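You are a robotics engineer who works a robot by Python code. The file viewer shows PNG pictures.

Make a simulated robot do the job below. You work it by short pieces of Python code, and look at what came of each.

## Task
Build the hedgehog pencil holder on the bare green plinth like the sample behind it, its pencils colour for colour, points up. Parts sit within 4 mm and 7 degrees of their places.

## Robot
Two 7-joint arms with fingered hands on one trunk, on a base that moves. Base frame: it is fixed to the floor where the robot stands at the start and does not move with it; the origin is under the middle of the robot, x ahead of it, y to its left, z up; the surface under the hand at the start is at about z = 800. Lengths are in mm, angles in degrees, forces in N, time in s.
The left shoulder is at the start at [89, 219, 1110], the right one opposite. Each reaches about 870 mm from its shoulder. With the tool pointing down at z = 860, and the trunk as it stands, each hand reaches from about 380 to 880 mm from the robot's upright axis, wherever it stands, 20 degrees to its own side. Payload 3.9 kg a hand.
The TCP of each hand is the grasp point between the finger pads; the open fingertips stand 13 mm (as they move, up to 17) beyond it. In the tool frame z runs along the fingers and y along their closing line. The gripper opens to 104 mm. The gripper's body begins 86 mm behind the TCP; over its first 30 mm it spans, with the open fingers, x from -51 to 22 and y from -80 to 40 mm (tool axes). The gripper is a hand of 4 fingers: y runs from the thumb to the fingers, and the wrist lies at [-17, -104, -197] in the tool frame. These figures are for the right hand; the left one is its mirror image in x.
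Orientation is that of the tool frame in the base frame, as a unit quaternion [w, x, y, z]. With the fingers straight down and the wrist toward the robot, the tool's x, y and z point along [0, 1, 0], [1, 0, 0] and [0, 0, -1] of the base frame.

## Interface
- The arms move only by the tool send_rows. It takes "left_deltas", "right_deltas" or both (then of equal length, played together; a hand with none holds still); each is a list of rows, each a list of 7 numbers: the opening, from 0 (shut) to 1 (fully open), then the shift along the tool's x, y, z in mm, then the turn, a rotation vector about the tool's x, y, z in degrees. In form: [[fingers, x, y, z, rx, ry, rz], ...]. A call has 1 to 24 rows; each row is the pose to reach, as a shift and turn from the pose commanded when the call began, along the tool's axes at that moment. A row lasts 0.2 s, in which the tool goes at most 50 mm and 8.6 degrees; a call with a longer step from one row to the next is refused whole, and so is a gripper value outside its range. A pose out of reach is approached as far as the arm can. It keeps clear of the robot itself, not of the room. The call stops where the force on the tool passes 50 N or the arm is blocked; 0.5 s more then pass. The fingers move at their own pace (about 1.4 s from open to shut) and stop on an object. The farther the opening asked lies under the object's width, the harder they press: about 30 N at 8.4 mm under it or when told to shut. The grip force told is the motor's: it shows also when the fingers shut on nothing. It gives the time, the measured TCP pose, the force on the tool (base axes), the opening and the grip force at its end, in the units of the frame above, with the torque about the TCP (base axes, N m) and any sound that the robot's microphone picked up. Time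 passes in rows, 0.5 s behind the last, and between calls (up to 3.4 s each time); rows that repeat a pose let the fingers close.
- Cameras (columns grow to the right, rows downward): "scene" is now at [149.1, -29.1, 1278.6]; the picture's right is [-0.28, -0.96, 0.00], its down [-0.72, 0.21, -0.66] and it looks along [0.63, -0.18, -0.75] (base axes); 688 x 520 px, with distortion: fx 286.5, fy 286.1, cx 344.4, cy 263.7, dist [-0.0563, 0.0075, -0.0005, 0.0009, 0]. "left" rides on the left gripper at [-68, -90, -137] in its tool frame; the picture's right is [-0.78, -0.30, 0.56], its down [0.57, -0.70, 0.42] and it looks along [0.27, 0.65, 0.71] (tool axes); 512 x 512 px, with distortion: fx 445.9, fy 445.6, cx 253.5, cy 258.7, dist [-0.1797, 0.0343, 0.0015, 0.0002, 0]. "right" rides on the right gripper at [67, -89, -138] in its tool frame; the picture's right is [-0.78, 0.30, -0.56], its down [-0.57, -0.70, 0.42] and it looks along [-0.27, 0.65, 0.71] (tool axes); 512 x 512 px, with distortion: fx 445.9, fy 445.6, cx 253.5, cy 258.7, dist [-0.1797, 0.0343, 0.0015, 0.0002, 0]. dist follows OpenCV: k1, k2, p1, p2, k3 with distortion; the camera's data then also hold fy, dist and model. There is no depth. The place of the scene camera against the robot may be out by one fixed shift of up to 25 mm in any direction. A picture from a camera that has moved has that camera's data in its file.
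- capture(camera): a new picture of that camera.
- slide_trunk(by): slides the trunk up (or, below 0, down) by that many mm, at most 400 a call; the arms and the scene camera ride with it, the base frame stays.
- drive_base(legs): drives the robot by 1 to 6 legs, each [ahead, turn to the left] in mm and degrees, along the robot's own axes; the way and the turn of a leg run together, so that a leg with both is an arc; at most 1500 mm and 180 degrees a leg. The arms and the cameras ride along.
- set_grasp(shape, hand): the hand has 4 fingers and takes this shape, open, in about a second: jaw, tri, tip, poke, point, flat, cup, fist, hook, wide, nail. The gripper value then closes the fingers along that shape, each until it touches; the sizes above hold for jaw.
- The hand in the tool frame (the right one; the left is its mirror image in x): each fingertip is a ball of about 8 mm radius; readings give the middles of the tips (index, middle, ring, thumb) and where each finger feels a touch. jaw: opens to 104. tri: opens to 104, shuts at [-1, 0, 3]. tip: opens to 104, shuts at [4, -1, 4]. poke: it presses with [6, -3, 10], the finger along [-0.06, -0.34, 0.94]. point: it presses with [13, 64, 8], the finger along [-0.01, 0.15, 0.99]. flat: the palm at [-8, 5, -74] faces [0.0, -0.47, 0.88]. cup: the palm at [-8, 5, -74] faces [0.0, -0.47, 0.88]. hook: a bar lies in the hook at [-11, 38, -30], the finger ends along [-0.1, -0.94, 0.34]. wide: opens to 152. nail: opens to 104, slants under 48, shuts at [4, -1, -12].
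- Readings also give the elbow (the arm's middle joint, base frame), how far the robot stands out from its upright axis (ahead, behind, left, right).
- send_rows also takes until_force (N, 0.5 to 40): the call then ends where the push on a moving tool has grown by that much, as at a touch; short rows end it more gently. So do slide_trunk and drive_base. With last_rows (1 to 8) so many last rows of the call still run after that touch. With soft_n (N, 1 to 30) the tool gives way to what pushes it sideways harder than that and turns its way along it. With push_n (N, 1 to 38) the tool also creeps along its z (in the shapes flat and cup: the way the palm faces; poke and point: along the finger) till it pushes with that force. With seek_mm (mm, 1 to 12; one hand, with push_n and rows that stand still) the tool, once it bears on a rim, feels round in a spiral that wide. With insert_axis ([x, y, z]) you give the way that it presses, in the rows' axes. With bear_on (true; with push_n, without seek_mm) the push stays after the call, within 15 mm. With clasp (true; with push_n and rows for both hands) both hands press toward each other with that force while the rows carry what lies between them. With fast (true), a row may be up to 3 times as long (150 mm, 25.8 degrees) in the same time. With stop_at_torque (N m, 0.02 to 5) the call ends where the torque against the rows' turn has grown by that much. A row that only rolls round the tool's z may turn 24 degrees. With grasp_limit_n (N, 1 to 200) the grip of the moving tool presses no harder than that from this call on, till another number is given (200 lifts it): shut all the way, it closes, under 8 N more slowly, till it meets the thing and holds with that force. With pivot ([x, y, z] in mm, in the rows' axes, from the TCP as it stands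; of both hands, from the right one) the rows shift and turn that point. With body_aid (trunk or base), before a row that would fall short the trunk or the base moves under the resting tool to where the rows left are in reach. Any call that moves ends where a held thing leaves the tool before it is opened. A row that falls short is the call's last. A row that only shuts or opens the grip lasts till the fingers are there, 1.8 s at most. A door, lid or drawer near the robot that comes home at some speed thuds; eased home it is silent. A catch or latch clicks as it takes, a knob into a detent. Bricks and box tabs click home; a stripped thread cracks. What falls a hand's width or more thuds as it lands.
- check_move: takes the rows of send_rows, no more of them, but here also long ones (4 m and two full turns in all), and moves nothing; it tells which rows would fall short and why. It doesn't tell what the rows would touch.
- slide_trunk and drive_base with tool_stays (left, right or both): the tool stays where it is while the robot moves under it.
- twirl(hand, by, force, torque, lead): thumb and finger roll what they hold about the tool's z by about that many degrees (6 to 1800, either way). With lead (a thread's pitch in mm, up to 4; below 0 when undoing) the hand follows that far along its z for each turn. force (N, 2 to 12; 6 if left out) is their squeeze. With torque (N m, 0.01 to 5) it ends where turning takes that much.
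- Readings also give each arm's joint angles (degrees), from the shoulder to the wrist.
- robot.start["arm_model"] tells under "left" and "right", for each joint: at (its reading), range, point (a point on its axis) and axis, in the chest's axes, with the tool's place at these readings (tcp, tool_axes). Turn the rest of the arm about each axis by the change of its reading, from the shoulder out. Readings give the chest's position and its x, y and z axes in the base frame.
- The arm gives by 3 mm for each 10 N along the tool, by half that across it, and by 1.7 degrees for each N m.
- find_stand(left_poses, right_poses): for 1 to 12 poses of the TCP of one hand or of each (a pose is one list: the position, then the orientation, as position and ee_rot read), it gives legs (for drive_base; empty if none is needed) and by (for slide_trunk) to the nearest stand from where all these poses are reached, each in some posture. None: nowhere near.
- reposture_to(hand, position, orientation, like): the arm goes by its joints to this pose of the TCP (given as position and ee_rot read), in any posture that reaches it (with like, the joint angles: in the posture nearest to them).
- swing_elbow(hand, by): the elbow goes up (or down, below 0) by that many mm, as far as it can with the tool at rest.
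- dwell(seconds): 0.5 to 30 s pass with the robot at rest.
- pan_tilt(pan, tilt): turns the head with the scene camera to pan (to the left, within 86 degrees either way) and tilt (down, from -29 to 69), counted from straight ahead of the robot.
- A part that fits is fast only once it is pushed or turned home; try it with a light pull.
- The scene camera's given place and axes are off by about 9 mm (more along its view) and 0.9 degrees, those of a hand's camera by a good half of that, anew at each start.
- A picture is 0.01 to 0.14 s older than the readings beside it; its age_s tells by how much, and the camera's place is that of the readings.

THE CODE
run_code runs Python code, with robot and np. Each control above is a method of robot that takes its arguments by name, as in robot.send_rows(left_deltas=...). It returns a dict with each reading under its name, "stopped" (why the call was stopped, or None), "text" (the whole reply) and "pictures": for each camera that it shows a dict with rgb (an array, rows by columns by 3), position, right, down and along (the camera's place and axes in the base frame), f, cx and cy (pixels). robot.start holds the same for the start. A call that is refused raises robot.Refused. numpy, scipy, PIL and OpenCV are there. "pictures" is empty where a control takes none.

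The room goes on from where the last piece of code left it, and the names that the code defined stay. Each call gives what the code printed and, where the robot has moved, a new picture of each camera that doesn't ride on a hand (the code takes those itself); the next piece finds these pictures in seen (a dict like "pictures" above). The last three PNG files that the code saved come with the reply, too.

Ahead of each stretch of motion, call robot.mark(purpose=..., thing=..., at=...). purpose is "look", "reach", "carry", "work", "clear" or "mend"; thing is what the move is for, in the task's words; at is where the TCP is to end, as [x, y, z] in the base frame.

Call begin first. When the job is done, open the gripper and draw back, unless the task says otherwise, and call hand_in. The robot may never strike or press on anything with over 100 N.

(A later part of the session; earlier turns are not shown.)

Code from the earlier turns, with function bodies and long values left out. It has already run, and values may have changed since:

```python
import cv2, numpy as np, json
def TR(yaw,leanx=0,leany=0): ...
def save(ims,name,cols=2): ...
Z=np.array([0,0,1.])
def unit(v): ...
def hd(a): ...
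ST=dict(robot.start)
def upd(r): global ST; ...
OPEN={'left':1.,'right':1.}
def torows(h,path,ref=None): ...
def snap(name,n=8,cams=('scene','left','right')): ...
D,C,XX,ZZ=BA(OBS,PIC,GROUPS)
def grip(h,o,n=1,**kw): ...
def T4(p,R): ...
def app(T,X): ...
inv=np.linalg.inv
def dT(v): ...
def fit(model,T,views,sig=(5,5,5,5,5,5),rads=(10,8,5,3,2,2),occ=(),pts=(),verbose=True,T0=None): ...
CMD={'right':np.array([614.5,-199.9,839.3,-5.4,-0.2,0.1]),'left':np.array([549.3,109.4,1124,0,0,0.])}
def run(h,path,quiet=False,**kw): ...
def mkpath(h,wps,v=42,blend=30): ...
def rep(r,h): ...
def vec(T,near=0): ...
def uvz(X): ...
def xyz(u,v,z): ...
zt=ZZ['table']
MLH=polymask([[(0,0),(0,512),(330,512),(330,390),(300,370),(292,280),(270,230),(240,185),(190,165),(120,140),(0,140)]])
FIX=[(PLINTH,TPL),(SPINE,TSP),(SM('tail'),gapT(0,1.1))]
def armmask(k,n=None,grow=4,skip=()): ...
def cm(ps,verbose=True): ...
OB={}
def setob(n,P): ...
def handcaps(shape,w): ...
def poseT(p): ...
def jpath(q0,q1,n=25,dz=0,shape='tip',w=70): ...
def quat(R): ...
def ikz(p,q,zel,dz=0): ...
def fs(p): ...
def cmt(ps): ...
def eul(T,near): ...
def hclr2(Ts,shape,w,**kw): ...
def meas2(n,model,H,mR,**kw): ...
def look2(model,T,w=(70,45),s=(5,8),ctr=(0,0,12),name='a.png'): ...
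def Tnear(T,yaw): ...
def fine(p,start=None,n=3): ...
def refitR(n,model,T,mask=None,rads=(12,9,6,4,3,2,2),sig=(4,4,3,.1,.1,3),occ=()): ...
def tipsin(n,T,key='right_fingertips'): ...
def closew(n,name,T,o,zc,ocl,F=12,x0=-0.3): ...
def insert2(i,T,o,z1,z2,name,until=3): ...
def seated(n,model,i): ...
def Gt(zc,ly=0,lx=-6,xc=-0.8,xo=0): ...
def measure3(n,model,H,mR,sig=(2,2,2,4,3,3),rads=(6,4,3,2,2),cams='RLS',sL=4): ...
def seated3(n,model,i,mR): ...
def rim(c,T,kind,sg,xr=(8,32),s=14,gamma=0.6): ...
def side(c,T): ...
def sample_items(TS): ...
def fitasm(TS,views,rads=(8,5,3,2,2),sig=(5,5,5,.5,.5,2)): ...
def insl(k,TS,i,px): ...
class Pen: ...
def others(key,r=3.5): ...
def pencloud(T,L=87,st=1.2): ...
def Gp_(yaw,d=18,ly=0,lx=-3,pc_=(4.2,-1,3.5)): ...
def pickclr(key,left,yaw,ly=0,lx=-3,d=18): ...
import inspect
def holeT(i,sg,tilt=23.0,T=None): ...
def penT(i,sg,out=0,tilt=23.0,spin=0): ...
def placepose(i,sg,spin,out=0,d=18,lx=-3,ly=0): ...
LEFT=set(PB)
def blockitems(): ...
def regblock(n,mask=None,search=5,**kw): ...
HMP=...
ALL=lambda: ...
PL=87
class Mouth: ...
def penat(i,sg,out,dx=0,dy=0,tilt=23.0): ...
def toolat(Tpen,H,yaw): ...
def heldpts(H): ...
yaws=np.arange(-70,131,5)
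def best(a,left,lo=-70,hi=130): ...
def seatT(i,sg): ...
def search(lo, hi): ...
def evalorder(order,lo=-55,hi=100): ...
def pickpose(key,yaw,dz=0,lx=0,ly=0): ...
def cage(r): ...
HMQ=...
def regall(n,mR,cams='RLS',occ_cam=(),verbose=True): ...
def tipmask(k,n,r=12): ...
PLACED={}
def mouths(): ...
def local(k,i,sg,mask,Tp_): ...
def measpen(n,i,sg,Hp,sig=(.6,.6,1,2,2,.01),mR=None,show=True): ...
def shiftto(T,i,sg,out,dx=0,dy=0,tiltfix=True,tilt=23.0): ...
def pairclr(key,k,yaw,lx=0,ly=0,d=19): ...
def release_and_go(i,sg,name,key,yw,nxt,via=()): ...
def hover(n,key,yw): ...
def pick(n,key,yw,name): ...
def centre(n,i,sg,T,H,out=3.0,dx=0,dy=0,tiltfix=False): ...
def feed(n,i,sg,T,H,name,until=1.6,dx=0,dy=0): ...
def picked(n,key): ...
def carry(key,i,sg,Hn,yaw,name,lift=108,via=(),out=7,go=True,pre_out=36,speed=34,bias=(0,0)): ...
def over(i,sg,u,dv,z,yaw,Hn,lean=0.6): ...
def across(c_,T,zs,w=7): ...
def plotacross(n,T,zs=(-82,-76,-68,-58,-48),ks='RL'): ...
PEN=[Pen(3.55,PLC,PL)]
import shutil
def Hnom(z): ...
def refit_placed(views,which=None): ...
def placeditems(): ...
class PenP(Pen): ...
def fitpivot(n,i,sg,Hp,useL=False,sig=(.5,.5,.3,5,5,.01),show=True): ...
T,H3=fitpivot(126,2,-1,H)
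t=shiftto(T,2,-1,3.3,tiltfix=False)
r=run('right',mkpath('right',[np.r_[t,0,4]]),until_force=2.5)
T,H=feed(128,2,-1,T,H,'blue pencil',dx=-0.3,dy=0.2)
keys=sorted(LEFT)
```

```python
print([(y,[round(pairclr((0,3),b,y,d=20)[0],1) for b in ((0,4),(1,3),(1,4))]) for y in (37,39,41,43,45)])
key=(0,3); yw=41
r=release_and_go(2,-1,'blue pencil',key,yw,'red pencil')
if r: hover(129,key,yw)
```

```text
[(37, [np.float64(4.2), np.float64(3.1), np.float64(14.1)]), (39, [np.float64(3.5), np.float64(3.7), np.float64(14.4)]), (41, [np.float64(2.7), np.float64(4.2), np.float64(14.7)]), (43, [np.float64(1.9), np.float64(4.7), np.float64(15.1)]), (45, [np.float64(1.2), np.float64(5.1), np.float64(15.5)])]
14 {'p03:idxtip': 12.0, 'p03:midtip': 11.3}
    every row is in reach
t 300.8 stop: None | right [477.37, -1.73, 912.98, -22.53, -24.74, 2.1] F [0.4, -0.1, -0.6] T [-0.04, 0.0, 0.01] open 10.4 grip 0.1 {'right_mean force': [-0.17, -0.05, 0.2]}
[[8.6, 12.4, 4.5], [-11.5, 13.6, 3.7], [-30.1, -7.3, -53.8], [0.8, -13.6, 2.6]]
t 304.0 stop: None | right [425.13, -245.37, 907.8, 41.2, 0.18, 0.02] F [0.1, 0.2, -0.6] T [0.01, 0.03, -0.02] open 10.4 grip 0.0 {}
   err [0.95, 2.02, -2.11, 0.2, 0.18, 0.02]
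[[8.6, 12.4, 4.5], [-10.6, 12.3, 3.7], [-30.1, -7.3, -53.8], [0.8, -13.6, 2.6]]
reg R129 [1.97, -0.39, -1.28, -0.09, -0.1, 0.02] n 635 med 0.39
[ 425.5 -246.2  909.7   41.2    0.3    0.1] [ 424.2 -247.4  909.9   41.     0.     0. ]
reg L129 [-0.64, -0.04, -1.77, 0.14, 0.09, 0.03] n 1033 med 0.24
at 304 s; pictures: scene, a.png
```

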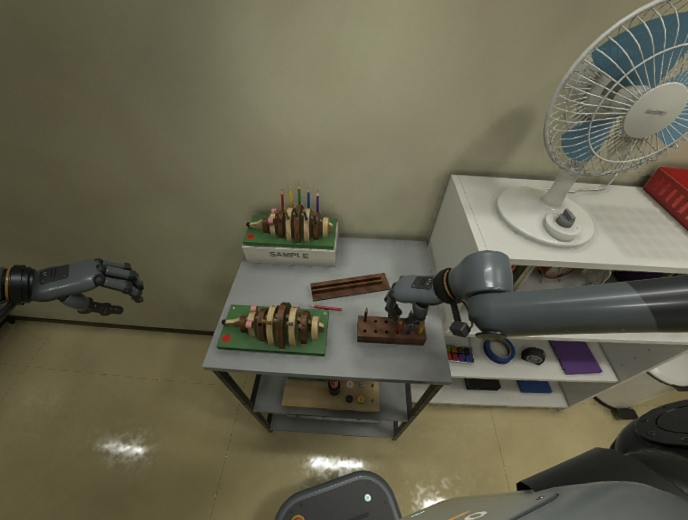

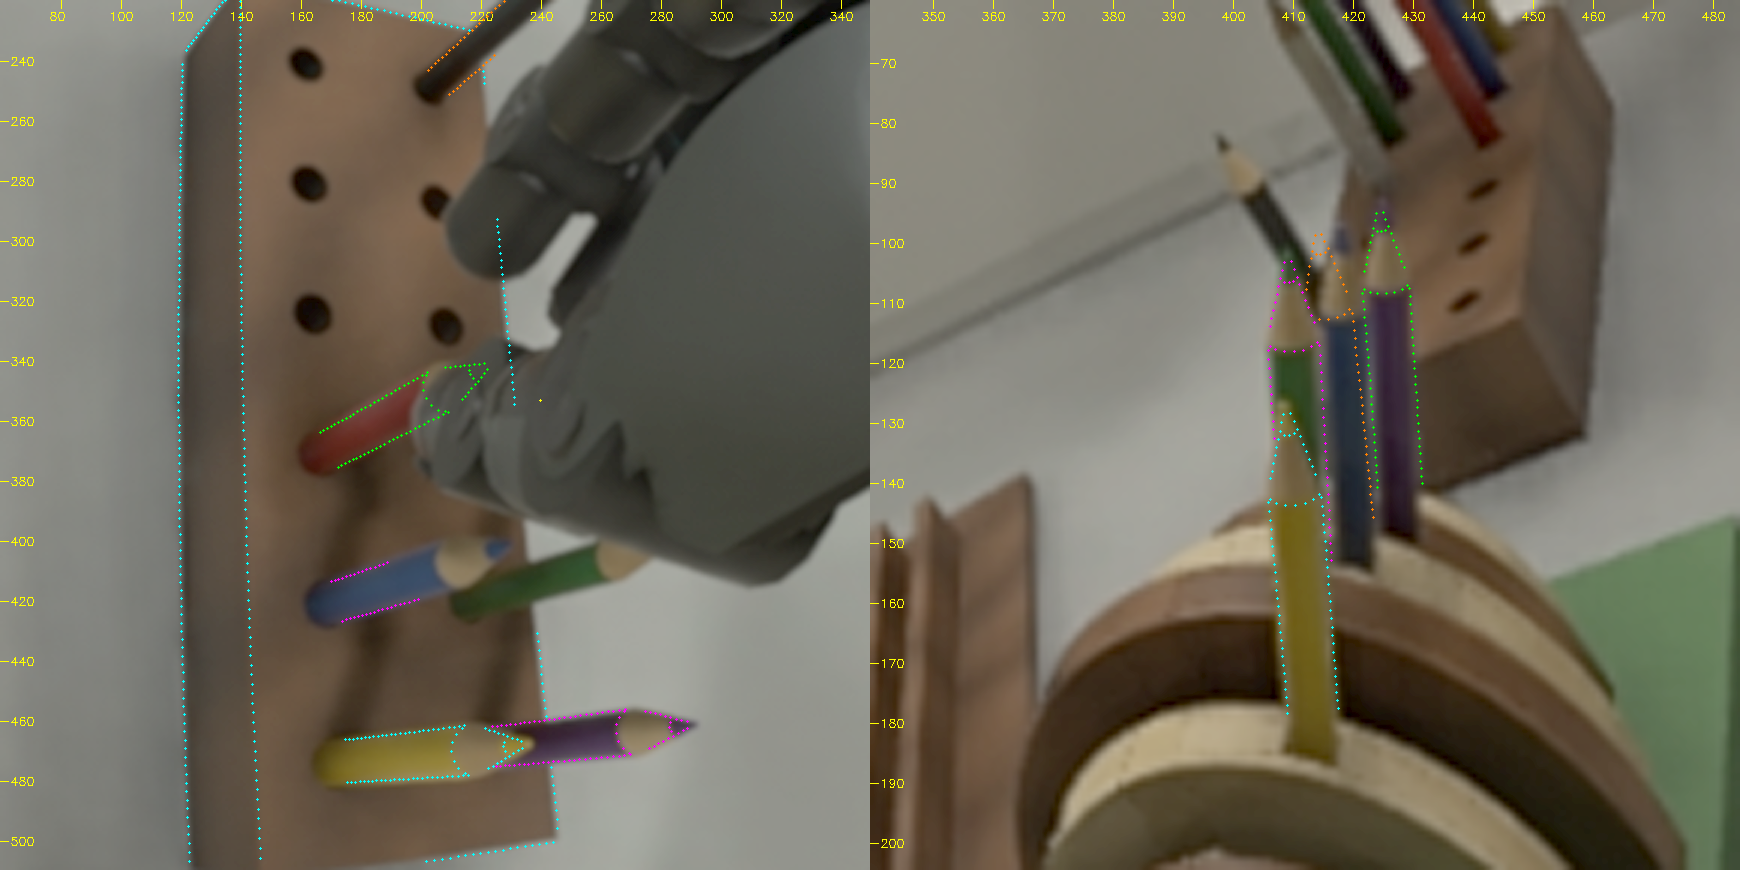

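```python
refit_placed([(C['L129'],MLH)],[(2,-1)])
PICKSRC=inspect.getsource(pick).replace('grasp_limit_n=2','grasp_limit_n=1.7'); exec(PICKSRC)
yw=39; r=pick(129,key,yw,'red pencil')
Hn=picked(130,key)
vv=[over(4,-1,-2,10,922,-4,Hn,0.5)]
carry(key,5,-1,Hn,-6,'red pencil',lift=115,via=vv,pre_out=24,go=False,bias=(3,1.0))
```

```text
(2, -1) point off [-1.7  0.4 -0.6] n [54]
sync [1.29, 1.19, -0.17, 0.18, 0.31, 0.08]
4 {'p03:midtip': 3.3, 'p03:idxtip': 4.3, 'p03:thumbtip': 4.5, 'p04:thumbtip': 3.7, 'p13:midtip': 3.8, 'p04:thumb': 3.6}
t 305.8 stop: None | right [422.43, -248.94, 875.48, 38.64, 0.03, -0.35] F [0.3, 0.3, -0.6] T [-0.01, -0.03, 0.02] open 10.4 grip 0.0 {}
   err [-1.76, -1.64, -1.44, -0.36, 0.03, -0.35]
t 306.7 stop: None | right [422.44, -248.89, 875.59, 38.64, 0.04, -0.37] F [-0.2, 0.1, 0.1] T [-0.02, 0.03, -0.03] open 0.1 grip 1.6 {'right_mean force': [-0.16, -0.34, 0.09], 'right_touch': [[0.4, 4.7, 4.4], [-4.6, 5.2, 2.4], None, [-3.0, -0.1, 3.3]]}
[[6.6, 7.5, 4.0], [-11.5, 7.8, 4.4], [-30.1, -7.3, -53.8], [-0.2, -9.0, 2.5]]
   cage centre [-2.3  3. ] yo 4.7 dy 16.6 spread 18.1 [[0.4, 4.7, 4.4], [-4.6, 5.2, 2.4], None, [-3.0, -0.1, 3.3]]
reg R130 [1.79, -2.02, -0.2, -0.11, -0.11, 0.03] n 626 med 0.51
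pencil point in tool [ -1.7   3.1 -16.3]
18 {'n4-1:midtip': 11.0, 'brownL:held': 7.5}
at 307 s; pictures: scene, a.png
```

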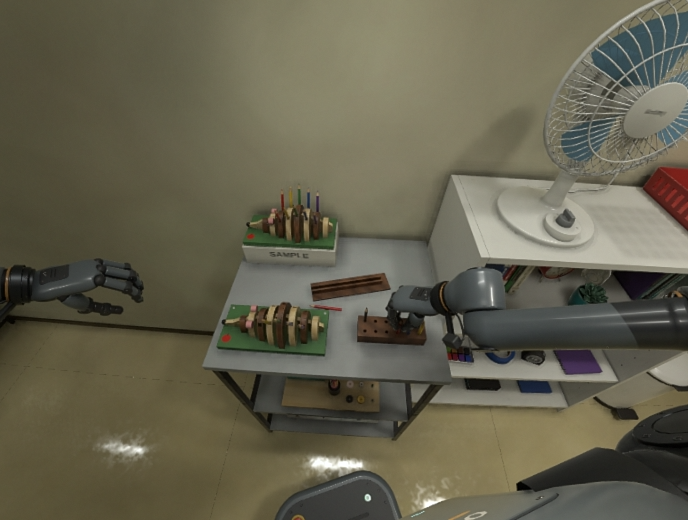

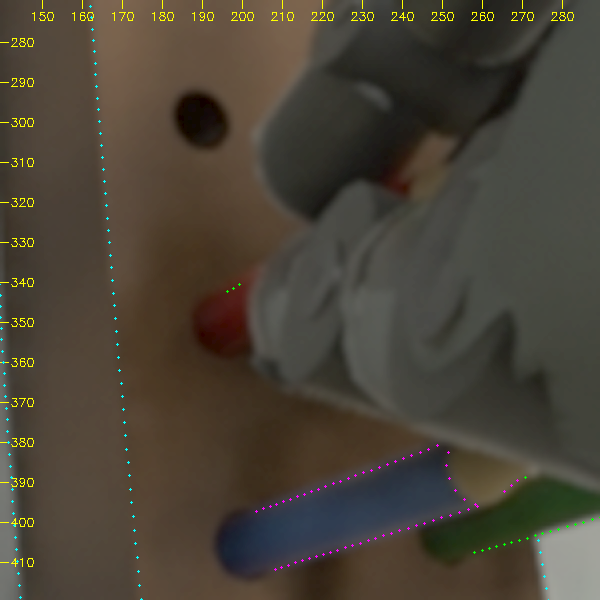

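```python
for y in (-20,-10,0,10,20,30):
    print(y,hclr2([poseT(toolat(penat(5,-1,z),Hn,y)) for z in (0,-12,-26)],'tri',0,lim=10),hclr2([poseT(toolat(penat(5,-1,z),Hn,y)) for z in (-26,)],'tri',11,lim=10,skip=('n5-1',)))
```

```text
-20 {'n4-1:midtip': 4.5, 'n4-1:mid': 7.7, 'n4-1:ring': 2.5} {'n4-1:ring': 2.5, 'n4-1:midtip': 5.6}
-10 {'n4-1:midtip': 5.4, 'n4-1:ring': 2.0} {'n4-1:ring': 2.0, 'n4-1:midtip': 7.9}
0 {'n4-1:midtip': 6.7, 'n4-1:ring': 2.6} {'n4-1:ring': 2.6}
10 {'n4-1:midtip': 8.3, 'n4-1:ring': 4.9} {'n4-1:ring': 4.9}
20 {'n4-1:thumbtip': 10.0, 'n4-1:midtip': 10.0, 'n4-1:ring': 8.2, 'n4-1:thumb': 9.2} {'n4-1:ring': 8.2}
30 {'n4-1:thumbtip': 7.2, 'n4-1:thumb': 5.7} {'n4-1:thumbtip': 7.4, 'n4-1:thumb': 6.9}
at 307 s; pictures: none, as the robot has not moved
```

```python
vv=[over(4,-1,-2,10,922,22,Hn,0.5)]
r=carry(key,5,-1,Hn,20,'red pencil',lift=115,via=vv,pre_out=24,bias=(2.5,0.5),out=7.5)
if r and not r['stopped']:
    snap(131,cams=('right','left')); T,H=measpen(131,5,-1,Hn,sig=(1.2,1.2,1.2,5,5,.01),show=False); T,H=measpen(131,5,-1,H); shutil.copy('a.png','b.png'); plotacross(131,T); fitpivot(131,5,-1,Hn,show=False)
```

```text
18 {'brownL:held': 8.1, 'n4-1:thumbtip': 12.3}
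    every row is in reach
t 310.7 stop: None | right [489.84, 70.09, 933.81, 19.47, -20.92, -15.42] F [0.1, 0.2, -1.0] T [-0.01, -0.02, 0.0] open 0.1 grip 1.6 {'right_touch': [[1.0, 4.1, 4.3], [-5.0, 6.0, 4.3], None, [-1.3, 1.5, 3.6]]}
   err [0.34, 0.41, -2.72, -0.53, -0.49, -0.17]
   cage centre [-2.1  4.9] yo 2.8 dy 14.8 spread 18.1 [[1.0, 4.1, 4.3], [-5.0, 6.0, 4.3], None, [-1.3, 1.5, 3.6]]
reg R131 [1.46, 2.34, -3.11, 0.23, -0.14, 0.08] n 969 med 0.28
reg L131 [-0.66, 0.07, -1.94, 0.15, 0.1, 0.04] n 1016 med 0.23
fit [483.28, 71.03, 951.51, 109.19, -18.48, 16.71] n [47, 78] med px 0.32 sd [0.74, 0.58, 0.57, 0.5, 0.6, 0.01]
local [-0.4  0.2] [0.3 0.4] | END in hole [1.08, -2.75, 7.25] tilt [-1.7, 0.7] | held point [-1.0, 4.0, -17.0] end [-3.3, -0.1, 69.8]
reg R131 [1.46, 2.34, -3.11, 0.23, -0.14, 0.08] n 971 med 0.28
reg L131 [-0.66, 0.07, -1.94, 0.15, 0.1, 0.04] n 1017 med 0.23
fit [482.93, 71.34, 951.37, 109.09, -18.62, 16.98] n [47, 79] med px 0.32 sd [0.72, 0.58, 0.55, 0.49, 0.58, 0.01]
local [-0.4  0.2] [0.3 0.4] | END in hole [1.03, -2.79, 7.31] tilt [-2.0, 0.8] | held point [-0.6, 3.8, -17.1] end [-3.3, -0.1, 69.7]
score 26 med 0.33 END in hole [1.5, -2.74, 6.54] tilt [-1.5, 1.0] | pinch [-1.7, 3.7, 4.2] end [-3.6, 0.2, 70.5]
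at 311 s; pictures: scene, b.png, a.png
```

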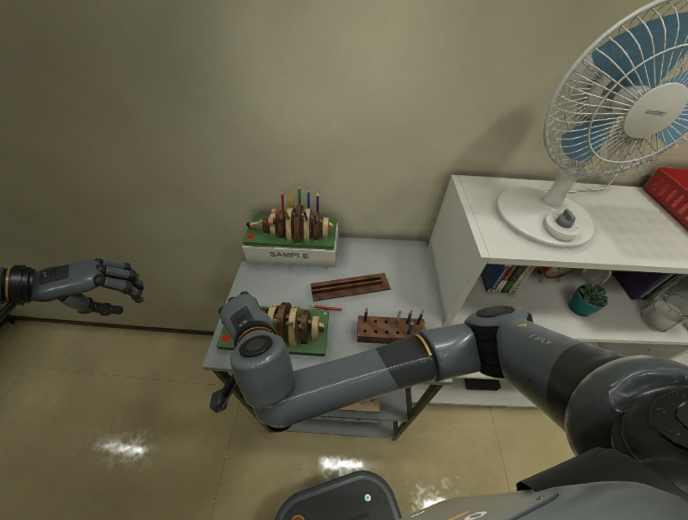

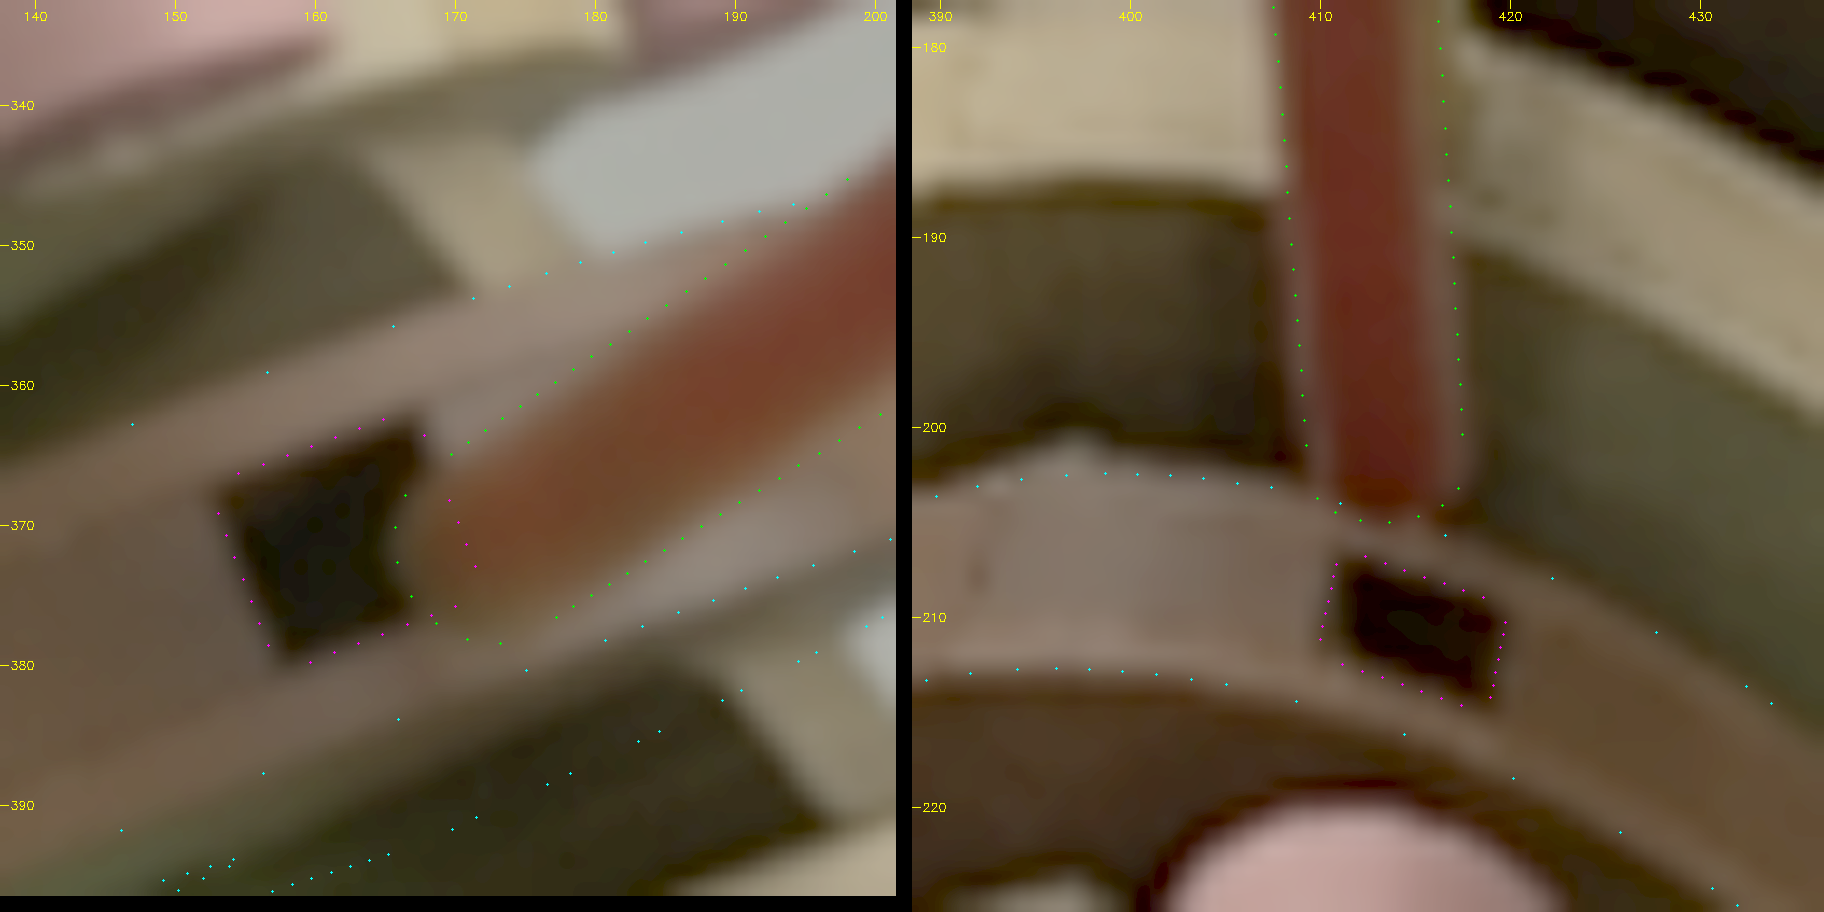

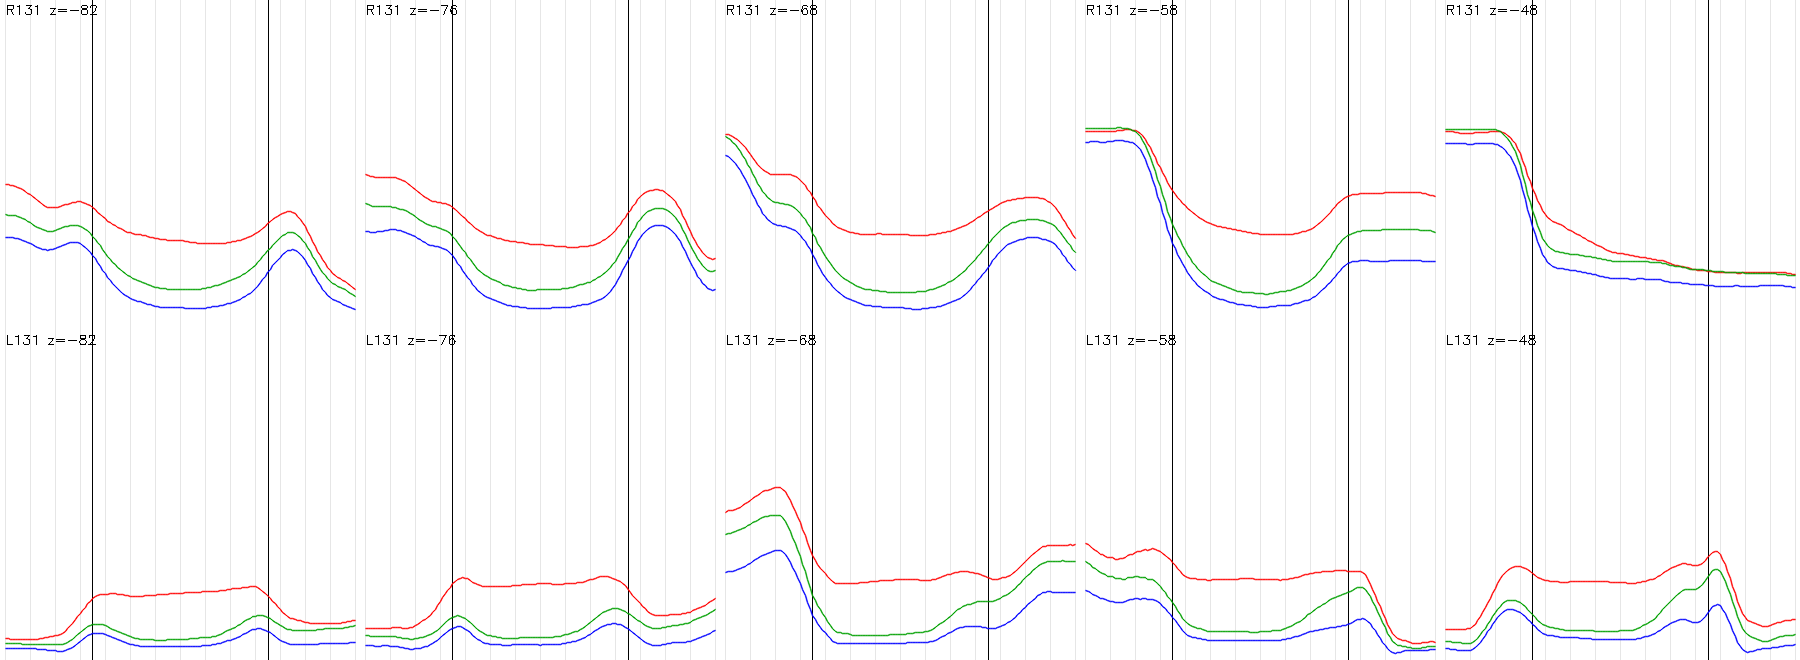

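```python
T,H=centre(132,5,-1,T,H,out=3.5,dy=0.15); shutil.copy('a.png','b.png'); plotacross(132,T)
```

```text
[ 1.5  2.6 -3.9  0.   0.   0. ]
t 311.6 stop: None | right [491.63, 73.19, 929.1, 19.68, -20.77, -15.31] F [0.6, 0.4, -0.6] T [0.01, -0.02, -0.01] open 0.1 grip 1.7 {'right_touch': [[0.9, 5.0, 3.7], [-5.2, 6.0, 4.7], None, [-1.3, 1.4, 2.2]]}
   err [0.62, 0.93, -3.53, -0.32, -0.34, -0.07]
   cage centre [-2.4  4.6] yo 3.1 dy 14.8 spread 18.1 [[0.9, 5.0, 3.7], [-5.2, 6.0, 4.7], None, [-1.3, 1.4, 2.2]]
reg R132 [2.53, 2.1, -4.6, 0.16, -0.05, 0.11] n 937 med 0.30
reg L132 [-0.62, 0.0, -1.82, 0.15, 0.1, 0.04] n 1003 med 0.22
fit [483.69, 73.77, 948.11, 109.17, -18.54, 16.92] n [47, 79] med px 0.32 sd [0.7, 0.55, 0.59, 0.49, 0.58, 0.01]
local [-0.4  0.2] [0.4 0.3] | END in hole [-0.49, -0.21, 4.35] tilt [-1.9, 0.8] | held point [-0.6, 3.6, -16.9] end [-3.4, -0.1, 69.9]
at 312 s; pictures: scene, b.png, a.png
```

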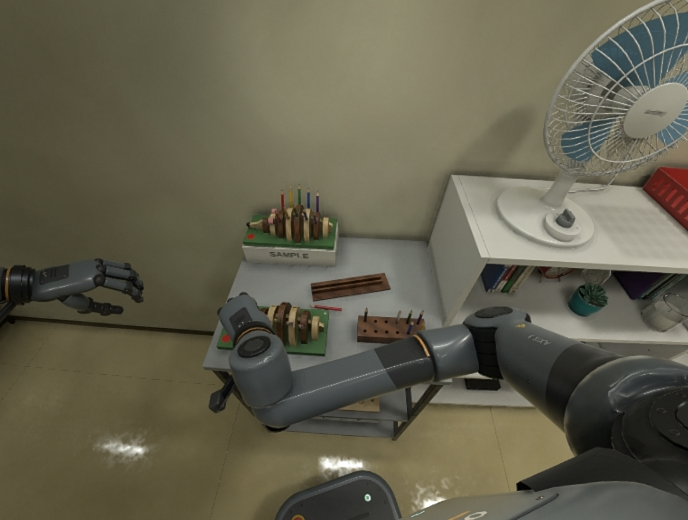

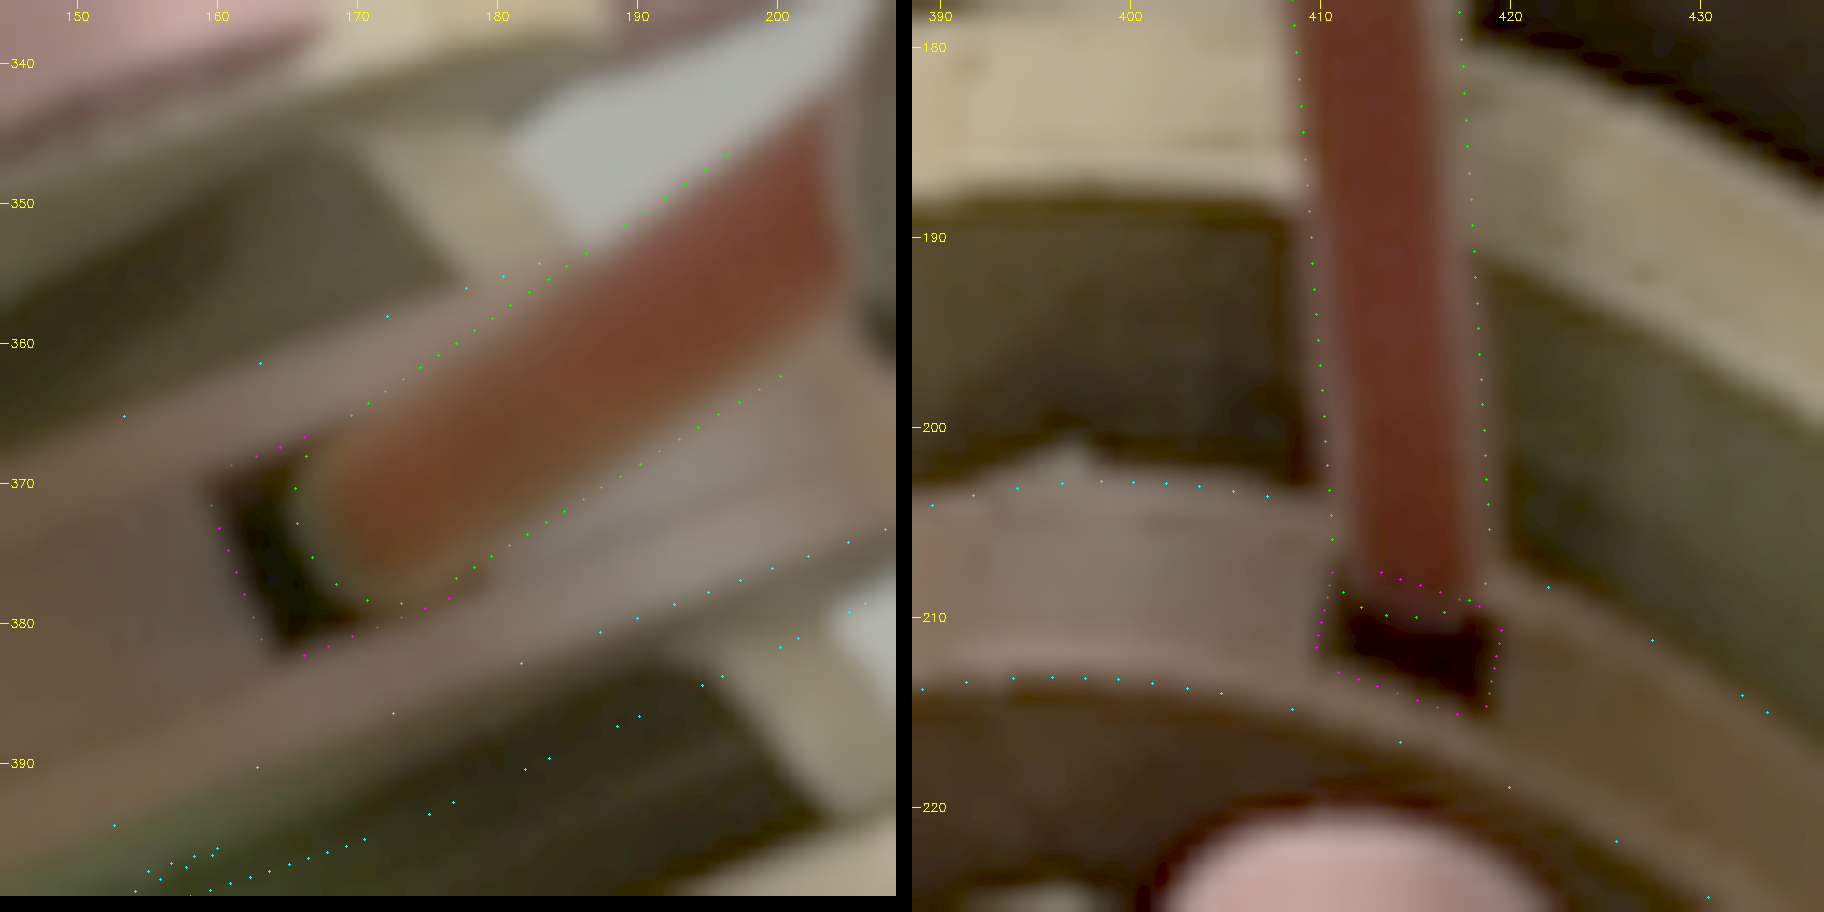

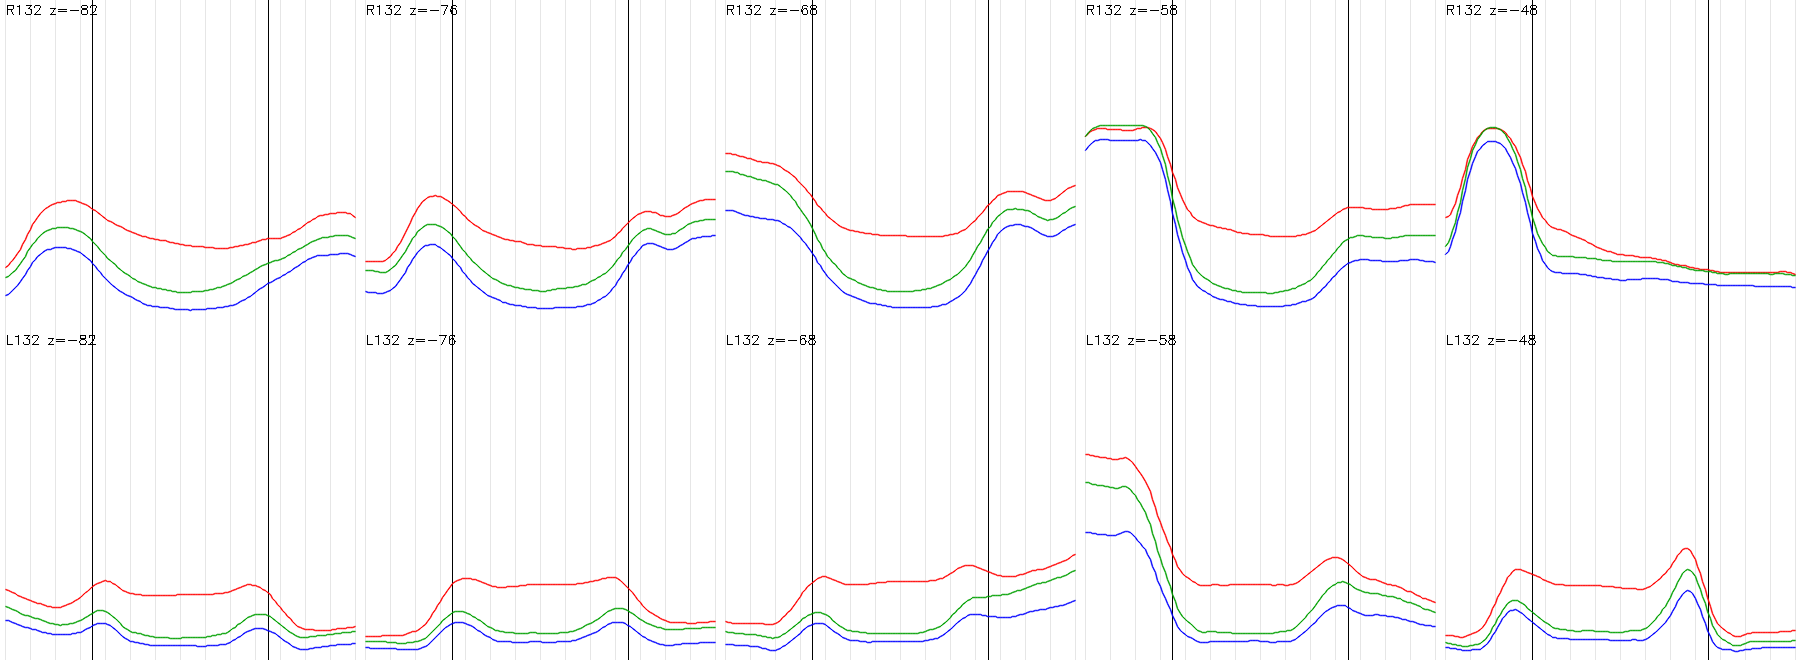

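```python
T,H=feed(133,5,-1,T,H,'red pencil',dy=0.15)
```

```text
{}
t 315.2 stop: stopped in row 14 (right hand): the force on the tool changed by as much as was asked; the commanded pose now lies on the row's line, as far along as the tool got | right [505.76, 67.41, 904.99, 20.29, -19.69, -13.84] F [-0.1, 0.8, 0.0] T [0.04, 0.01, -0.01] open 0.1 grip 1.8 {'right_touch': [[0.8, 4.5, 4.5], [-4.9, 6.6, 3.9], None, [-0.3, 0.5, 3.1]], 'stopped in row 14 (right hand)': "the force on the tool changed by as much as was asked; the commanded pose now lies on the row's line, as far along as the tool got"}
   err [0.0, 0.0, 0.0, 0.0, 0.0, 0.0]
   cage centre [-2.6  3.6] yo 3.3 dy 14.0 spread 17.9 [[0.8, 4.5, 4.5], [-4.9, 6.6, 3.9], None, [-0.3, 0.5, 3.1]]
axial force 0.1 floor at -24
reg R133 [1.45, 3.73, -4.78, 0.2, -0.23, 0.06] n 849 med 0.39
reg L133 [-0.32, -0.0, -1.73, 0.14, 0.07, 0.01] n 948 med 0.23
fit [497.11, 67.62, 922.52, 110.13, -17.53, 14.95] n [9, 38] med px 0.16 sd [0.52, 0.46, 0.78, 0.58, 0.59, 0.01]
local [-0.6 -0.1] [0.7 0.3] | END in hole [0.02, 0.26, -25.01] tilt [0.1, -0.3] | held point [-0.5, 3.6, -17.3] end [-2.6, 0.2, 69.6]
sync [-5.06, -2.34, 0.43, 0.25, 0.02, 0.19]
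at 315 s; pictures: scene, a.png
```

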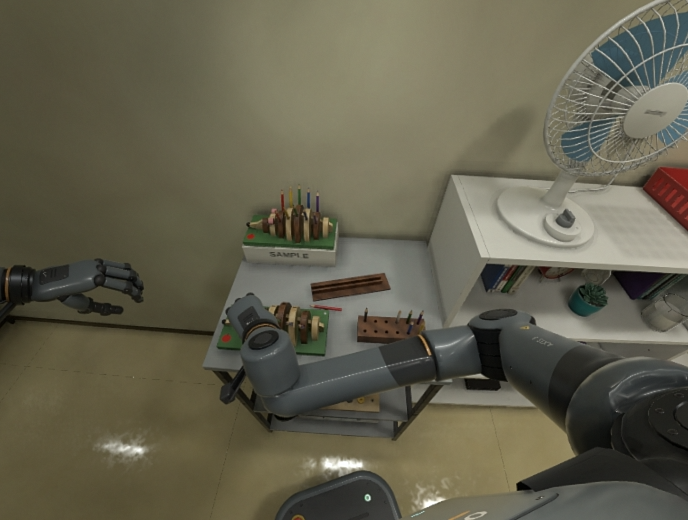

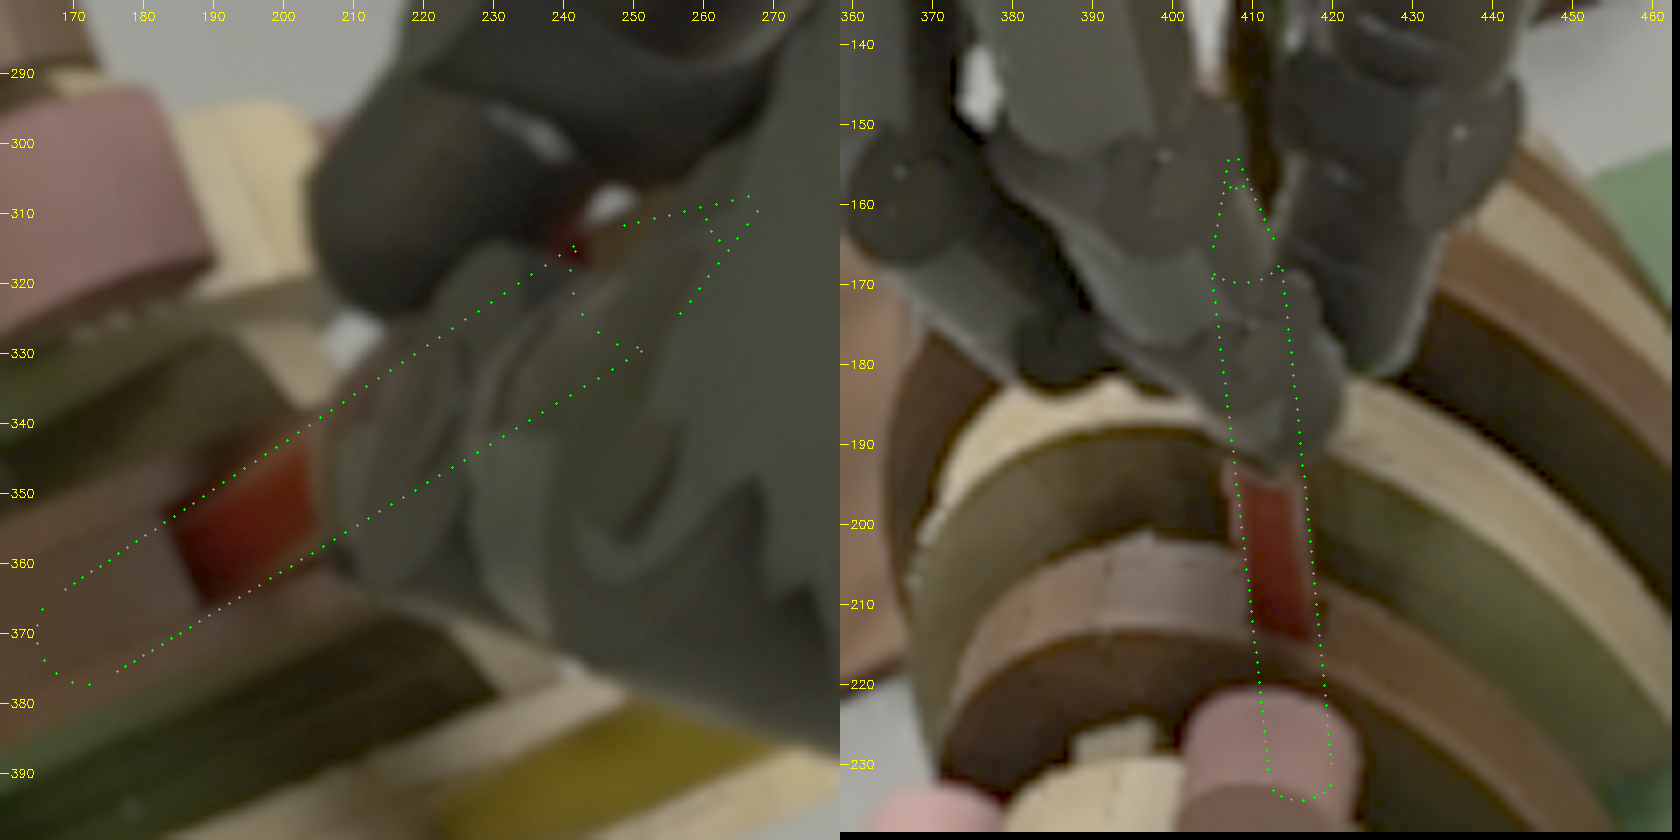

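```python
pt=xyz(79.5,-75,zt+3.5); en=xyz(72.5,-161.5,zt+3.5); zf=unit(pt-en); TF=T4(pt,np.c_[np.cross(Z,zf),Z,zf]); print(np.linalg.det(TF[:3,:3]))
TF=fit(PEN,TF,[(C['S102'],armmask('S102',grow=2)),(C['R101'],HMP),(C['R109'],HMQ),(C['R112'],HMQ)],sig=(2,.1,2,.1,2,.01),rads=(4,3,2,2),occ=FIX)
print(uvz(TF[:3,3]).round(1),uvz(app(TF,[0,0,-PL])).round(1)); setob('fallen',pencloud(TF,PL,1.5))
P_=uvz(OB['plinth'].data); print('plinth',P_.min(0).round(1),P_.max(0).round(1))
hdg=np.degrees(np.arctan2(TF[1,2],TF[0,2])); print('heading',hdg)
def nailpose(dz,skew=6,at=68,pc=(4,-1,-12)):
    R=TR(hdg-90+skew,0,0); return vec(T4(app(TF,[0,0,-at])+[0,0,dz]-R@np.array(pc),R),0)
print(nailpose(0).round(1),hclr2([poseT(nailpose(15))],'tip',20,lim=25,skip=('fallen',)),hclr2([poseT(nailpose(70))],'tip',104,lim=25))
def cmh(h,ps,verbose=True):
    t=robot.check_move(**{h+'_deltas':torows(h,[np.r_[p[:6],.5] for p in ps],CMD[h])})['text'].rsplit('\n',1)[0]
    if verbose: print('   ',h,t[:300])
    return 'every row is in reach' in t
def handover(alpha,P,head=69.8,yawL=None):
    "pencil frame (origin at its point P, rising by alpha toward heading head); right and left tool poses"
    zf=np.r_[hd(head)[:2]*np.cos(np.radians(alpha)),np.sin(np.radians(alpha))]; xf=np.r_[hd(head+90)[:2],0]; Tp_=T4(P,np.c_[xf,np.cross(zf,xf),zf])
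    R=vec(Tp_@inv(TF)@poseT(nailpose(0)),0); return Tp_,R
HL0=T4([1.8,2.2,-16.7],np.diag([1,-1,-1.]))
c_=CMD['right']; out=c_+np.r_[holeT(5,-1)[:3,2]*44,0,0,0]
qL=np.array(ST['left_joint angles']); print(qL,CMD['left'])
for alpha in (45,60,75):
    Tp_,Rp=handover(alpha,xyz(105,-10,950)); print(alpha,Rp.round(1),hclr2([poseT(Rp)],'tip',5,lim=30,skip=('fallen',)))
    cmh('right',[out,nailpose(150),nailpose(70),nailpose(0),nailpose(90),Rp])
    for yl in (-20,-45):
        Lp=toolat(Tp_,HL0,yl); print('   L',Lp.round(1)); cmh('left',[Lp,toolat(penat(5,1,30),HL0,yl),toolat(penat(5,1,-26),HL0,yl)])
```

```text
0.9999999999999998
fit [580.98, -64.37, 803.32, 154.47, 89.99, -0.0] n [127, 50, 31, 14] med px 0.14 sd [0.66, 0.1, 0.41, 0.1, 0.6, 0.01]
[ 79.1 -73.3 803.3] [  71.  -159.9  803.3]
plinth [ -59.7 -130.5  800. ] [ 61.4 130.  815. ]
heading 64.46853231402959
[ 551.3 -129.8  791.3  -19.5    0.     0. ] {'plinth:idxtip': 22.3, 'plinth:thumbtip': 6.7, 'plinth:thumb': 5.4, 'tail:thumb': 24.6, 'stand:idxtip': 4.1, 'stand:idx': 2.6, 'stand:mid': 22.9, 'n1-1:cam': 16.7, 'n2-1:cam': 16.7, 'table:idxtip': -5.0, 'table:thumbtip': -5.0, 'table:thumb': 7.5, 'table:idx': 4.5} {'spine:thumbtip': 22.9}
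[ 20.4  47.   -0.1  86.9 102.3 -84.8 -66.3] [566.7 290.3 990.7 -76.6 -21.6   0. ]
45 [613.9 -54.2 890.7 -11.7  -6.   44.7] {}
    right every row is in reach
   L [620.6 -25.5 939.5 -20.    0.1 -45. ]
    left every row is in reach
   L [620.4 -24.8 938.9 -45.1 -17.3 -42.2]
    left every row is in reach
60 [619.7 -38.4 881.8  -8.3 -10.3  59.4] {'p10:flange': 16.8}
    right every row is in reach
   L [621.7 -22.5 936.4 -20.    0.1 -30. ]
    left every row is in reach
   L [621.5 -21.6 936.  -45.  -12.1 -27.7]
    left every row is in reach
75 [626.1 -21.  877.5   1.9 -21.3  73.9] {'tail:flange': 25.4, 'tail:palm': 29.4, 'block:flange': 24.6, 'p10:flange': -19.0}
    right every row is in reach
   L [623.  -18.9 934.3 -20.    0.1 -15. ]
    left every row is in reach
   L [622.9 -17.7 934.1 -45.   -6.2 -13.7]
    left every row is in reach
at 315 s; pictures: scene
```

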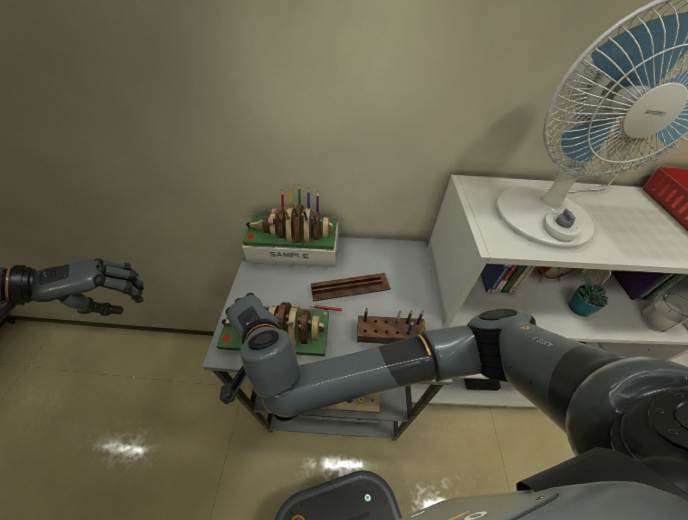

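```python
PLACED[(5,-1)]=seatT(5,-1)@dT(np.array([-1.8,0,0,0,-1.5,0.])); setob('n5-1',pencloud(PLACED[(5,-1)],60))
ax=holeT(5,-1)[:3,2]; h0=nailpose(95)
via=np.r_[xyz(40,-90,985),-8,-6,-3]
OPEN['right']=0.1
p=mkpath('right',[np.r_[c_+np.r_[ax*14,0,0,0],0.1,9],np.r_[c_+np.r_[ax*60,0,0,0],0.1,25],np.r_[via,0.3],np.r_[h0+np.r_[0,0,40,0,0,0],0.5],np.r_[h0,0.5,25]],blend=[3,12,40,25])
print(len(p),hclr2(fine(p)[12:],'tri',40,lim=14),hclr2([poseT(h0)],'tip',104,lim=25))
if cm(p):
    robot.mark(purpose='clear',thing='red pencil',at=(c_[:3]+ax*60).tolist()); grip('right',0.1)
    robot.mark(purpose='mend',thing='fallen red pencil',at=h0[:3].tolist()); r=run('right',p)
    r=upd(robot.set_grasp(shape='nail',hand='right')); OPEN['right']=1.0; rep(r,'right'); print(ST['right_fingertips'])
    snap(134); save([cv2.resize(C[k]['rgb'],None,fx=1.7,fy=1.7,interpolation=cv2.INTER_CUBIC) for k in ('R134','L134')],'a.png',2)
```

```text
12 {'n3-1:thumbtip': 9.0} {}
    every row is in reach
t 316.1 stop: None | right [505.85, 66.07, 904.51, 20.4, -19.57, -13.83] F [0.4, -1.1, -0.6] T [-0.01, 0.02, 0.0] open 10.8 grip 0.0 {'right_mean force': [-0.07, 0.21, -0.06]}
[[8.1, 13.0, 4.7], [-11.5, 13.6, 3.3], [-30.0, -7.5, -54.3], [0.2, -14.0, 3.5]]
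t 318.8 stop: None | right [554.79, -128.55, 884.22, -19.83, -0.24, 0.23] F [-0.3, 0.2, 0.3] T [-0.01, 0.0, -0.02] open 50.0 grip 0.0 {}
   err [3.52, 1.28, -2.09, -0.29, -0.24, 0.23]
t 319.7 stop: None | right [555.03, -129.95, 884.42, -19.91, -0.28, 0.11] F [-0.6, -0.6, -0.1] T [-0.02, 0.03, -0.01] open 90.6 grip 0.1 {}
[[11.3, 57.5, 3.3], [-11.5, -4.6, -42.2], [-30.0, -7.5, -54.3], [0.1, -58.9, 0.4]]
at 321 s; pictures: scene, a.png
```

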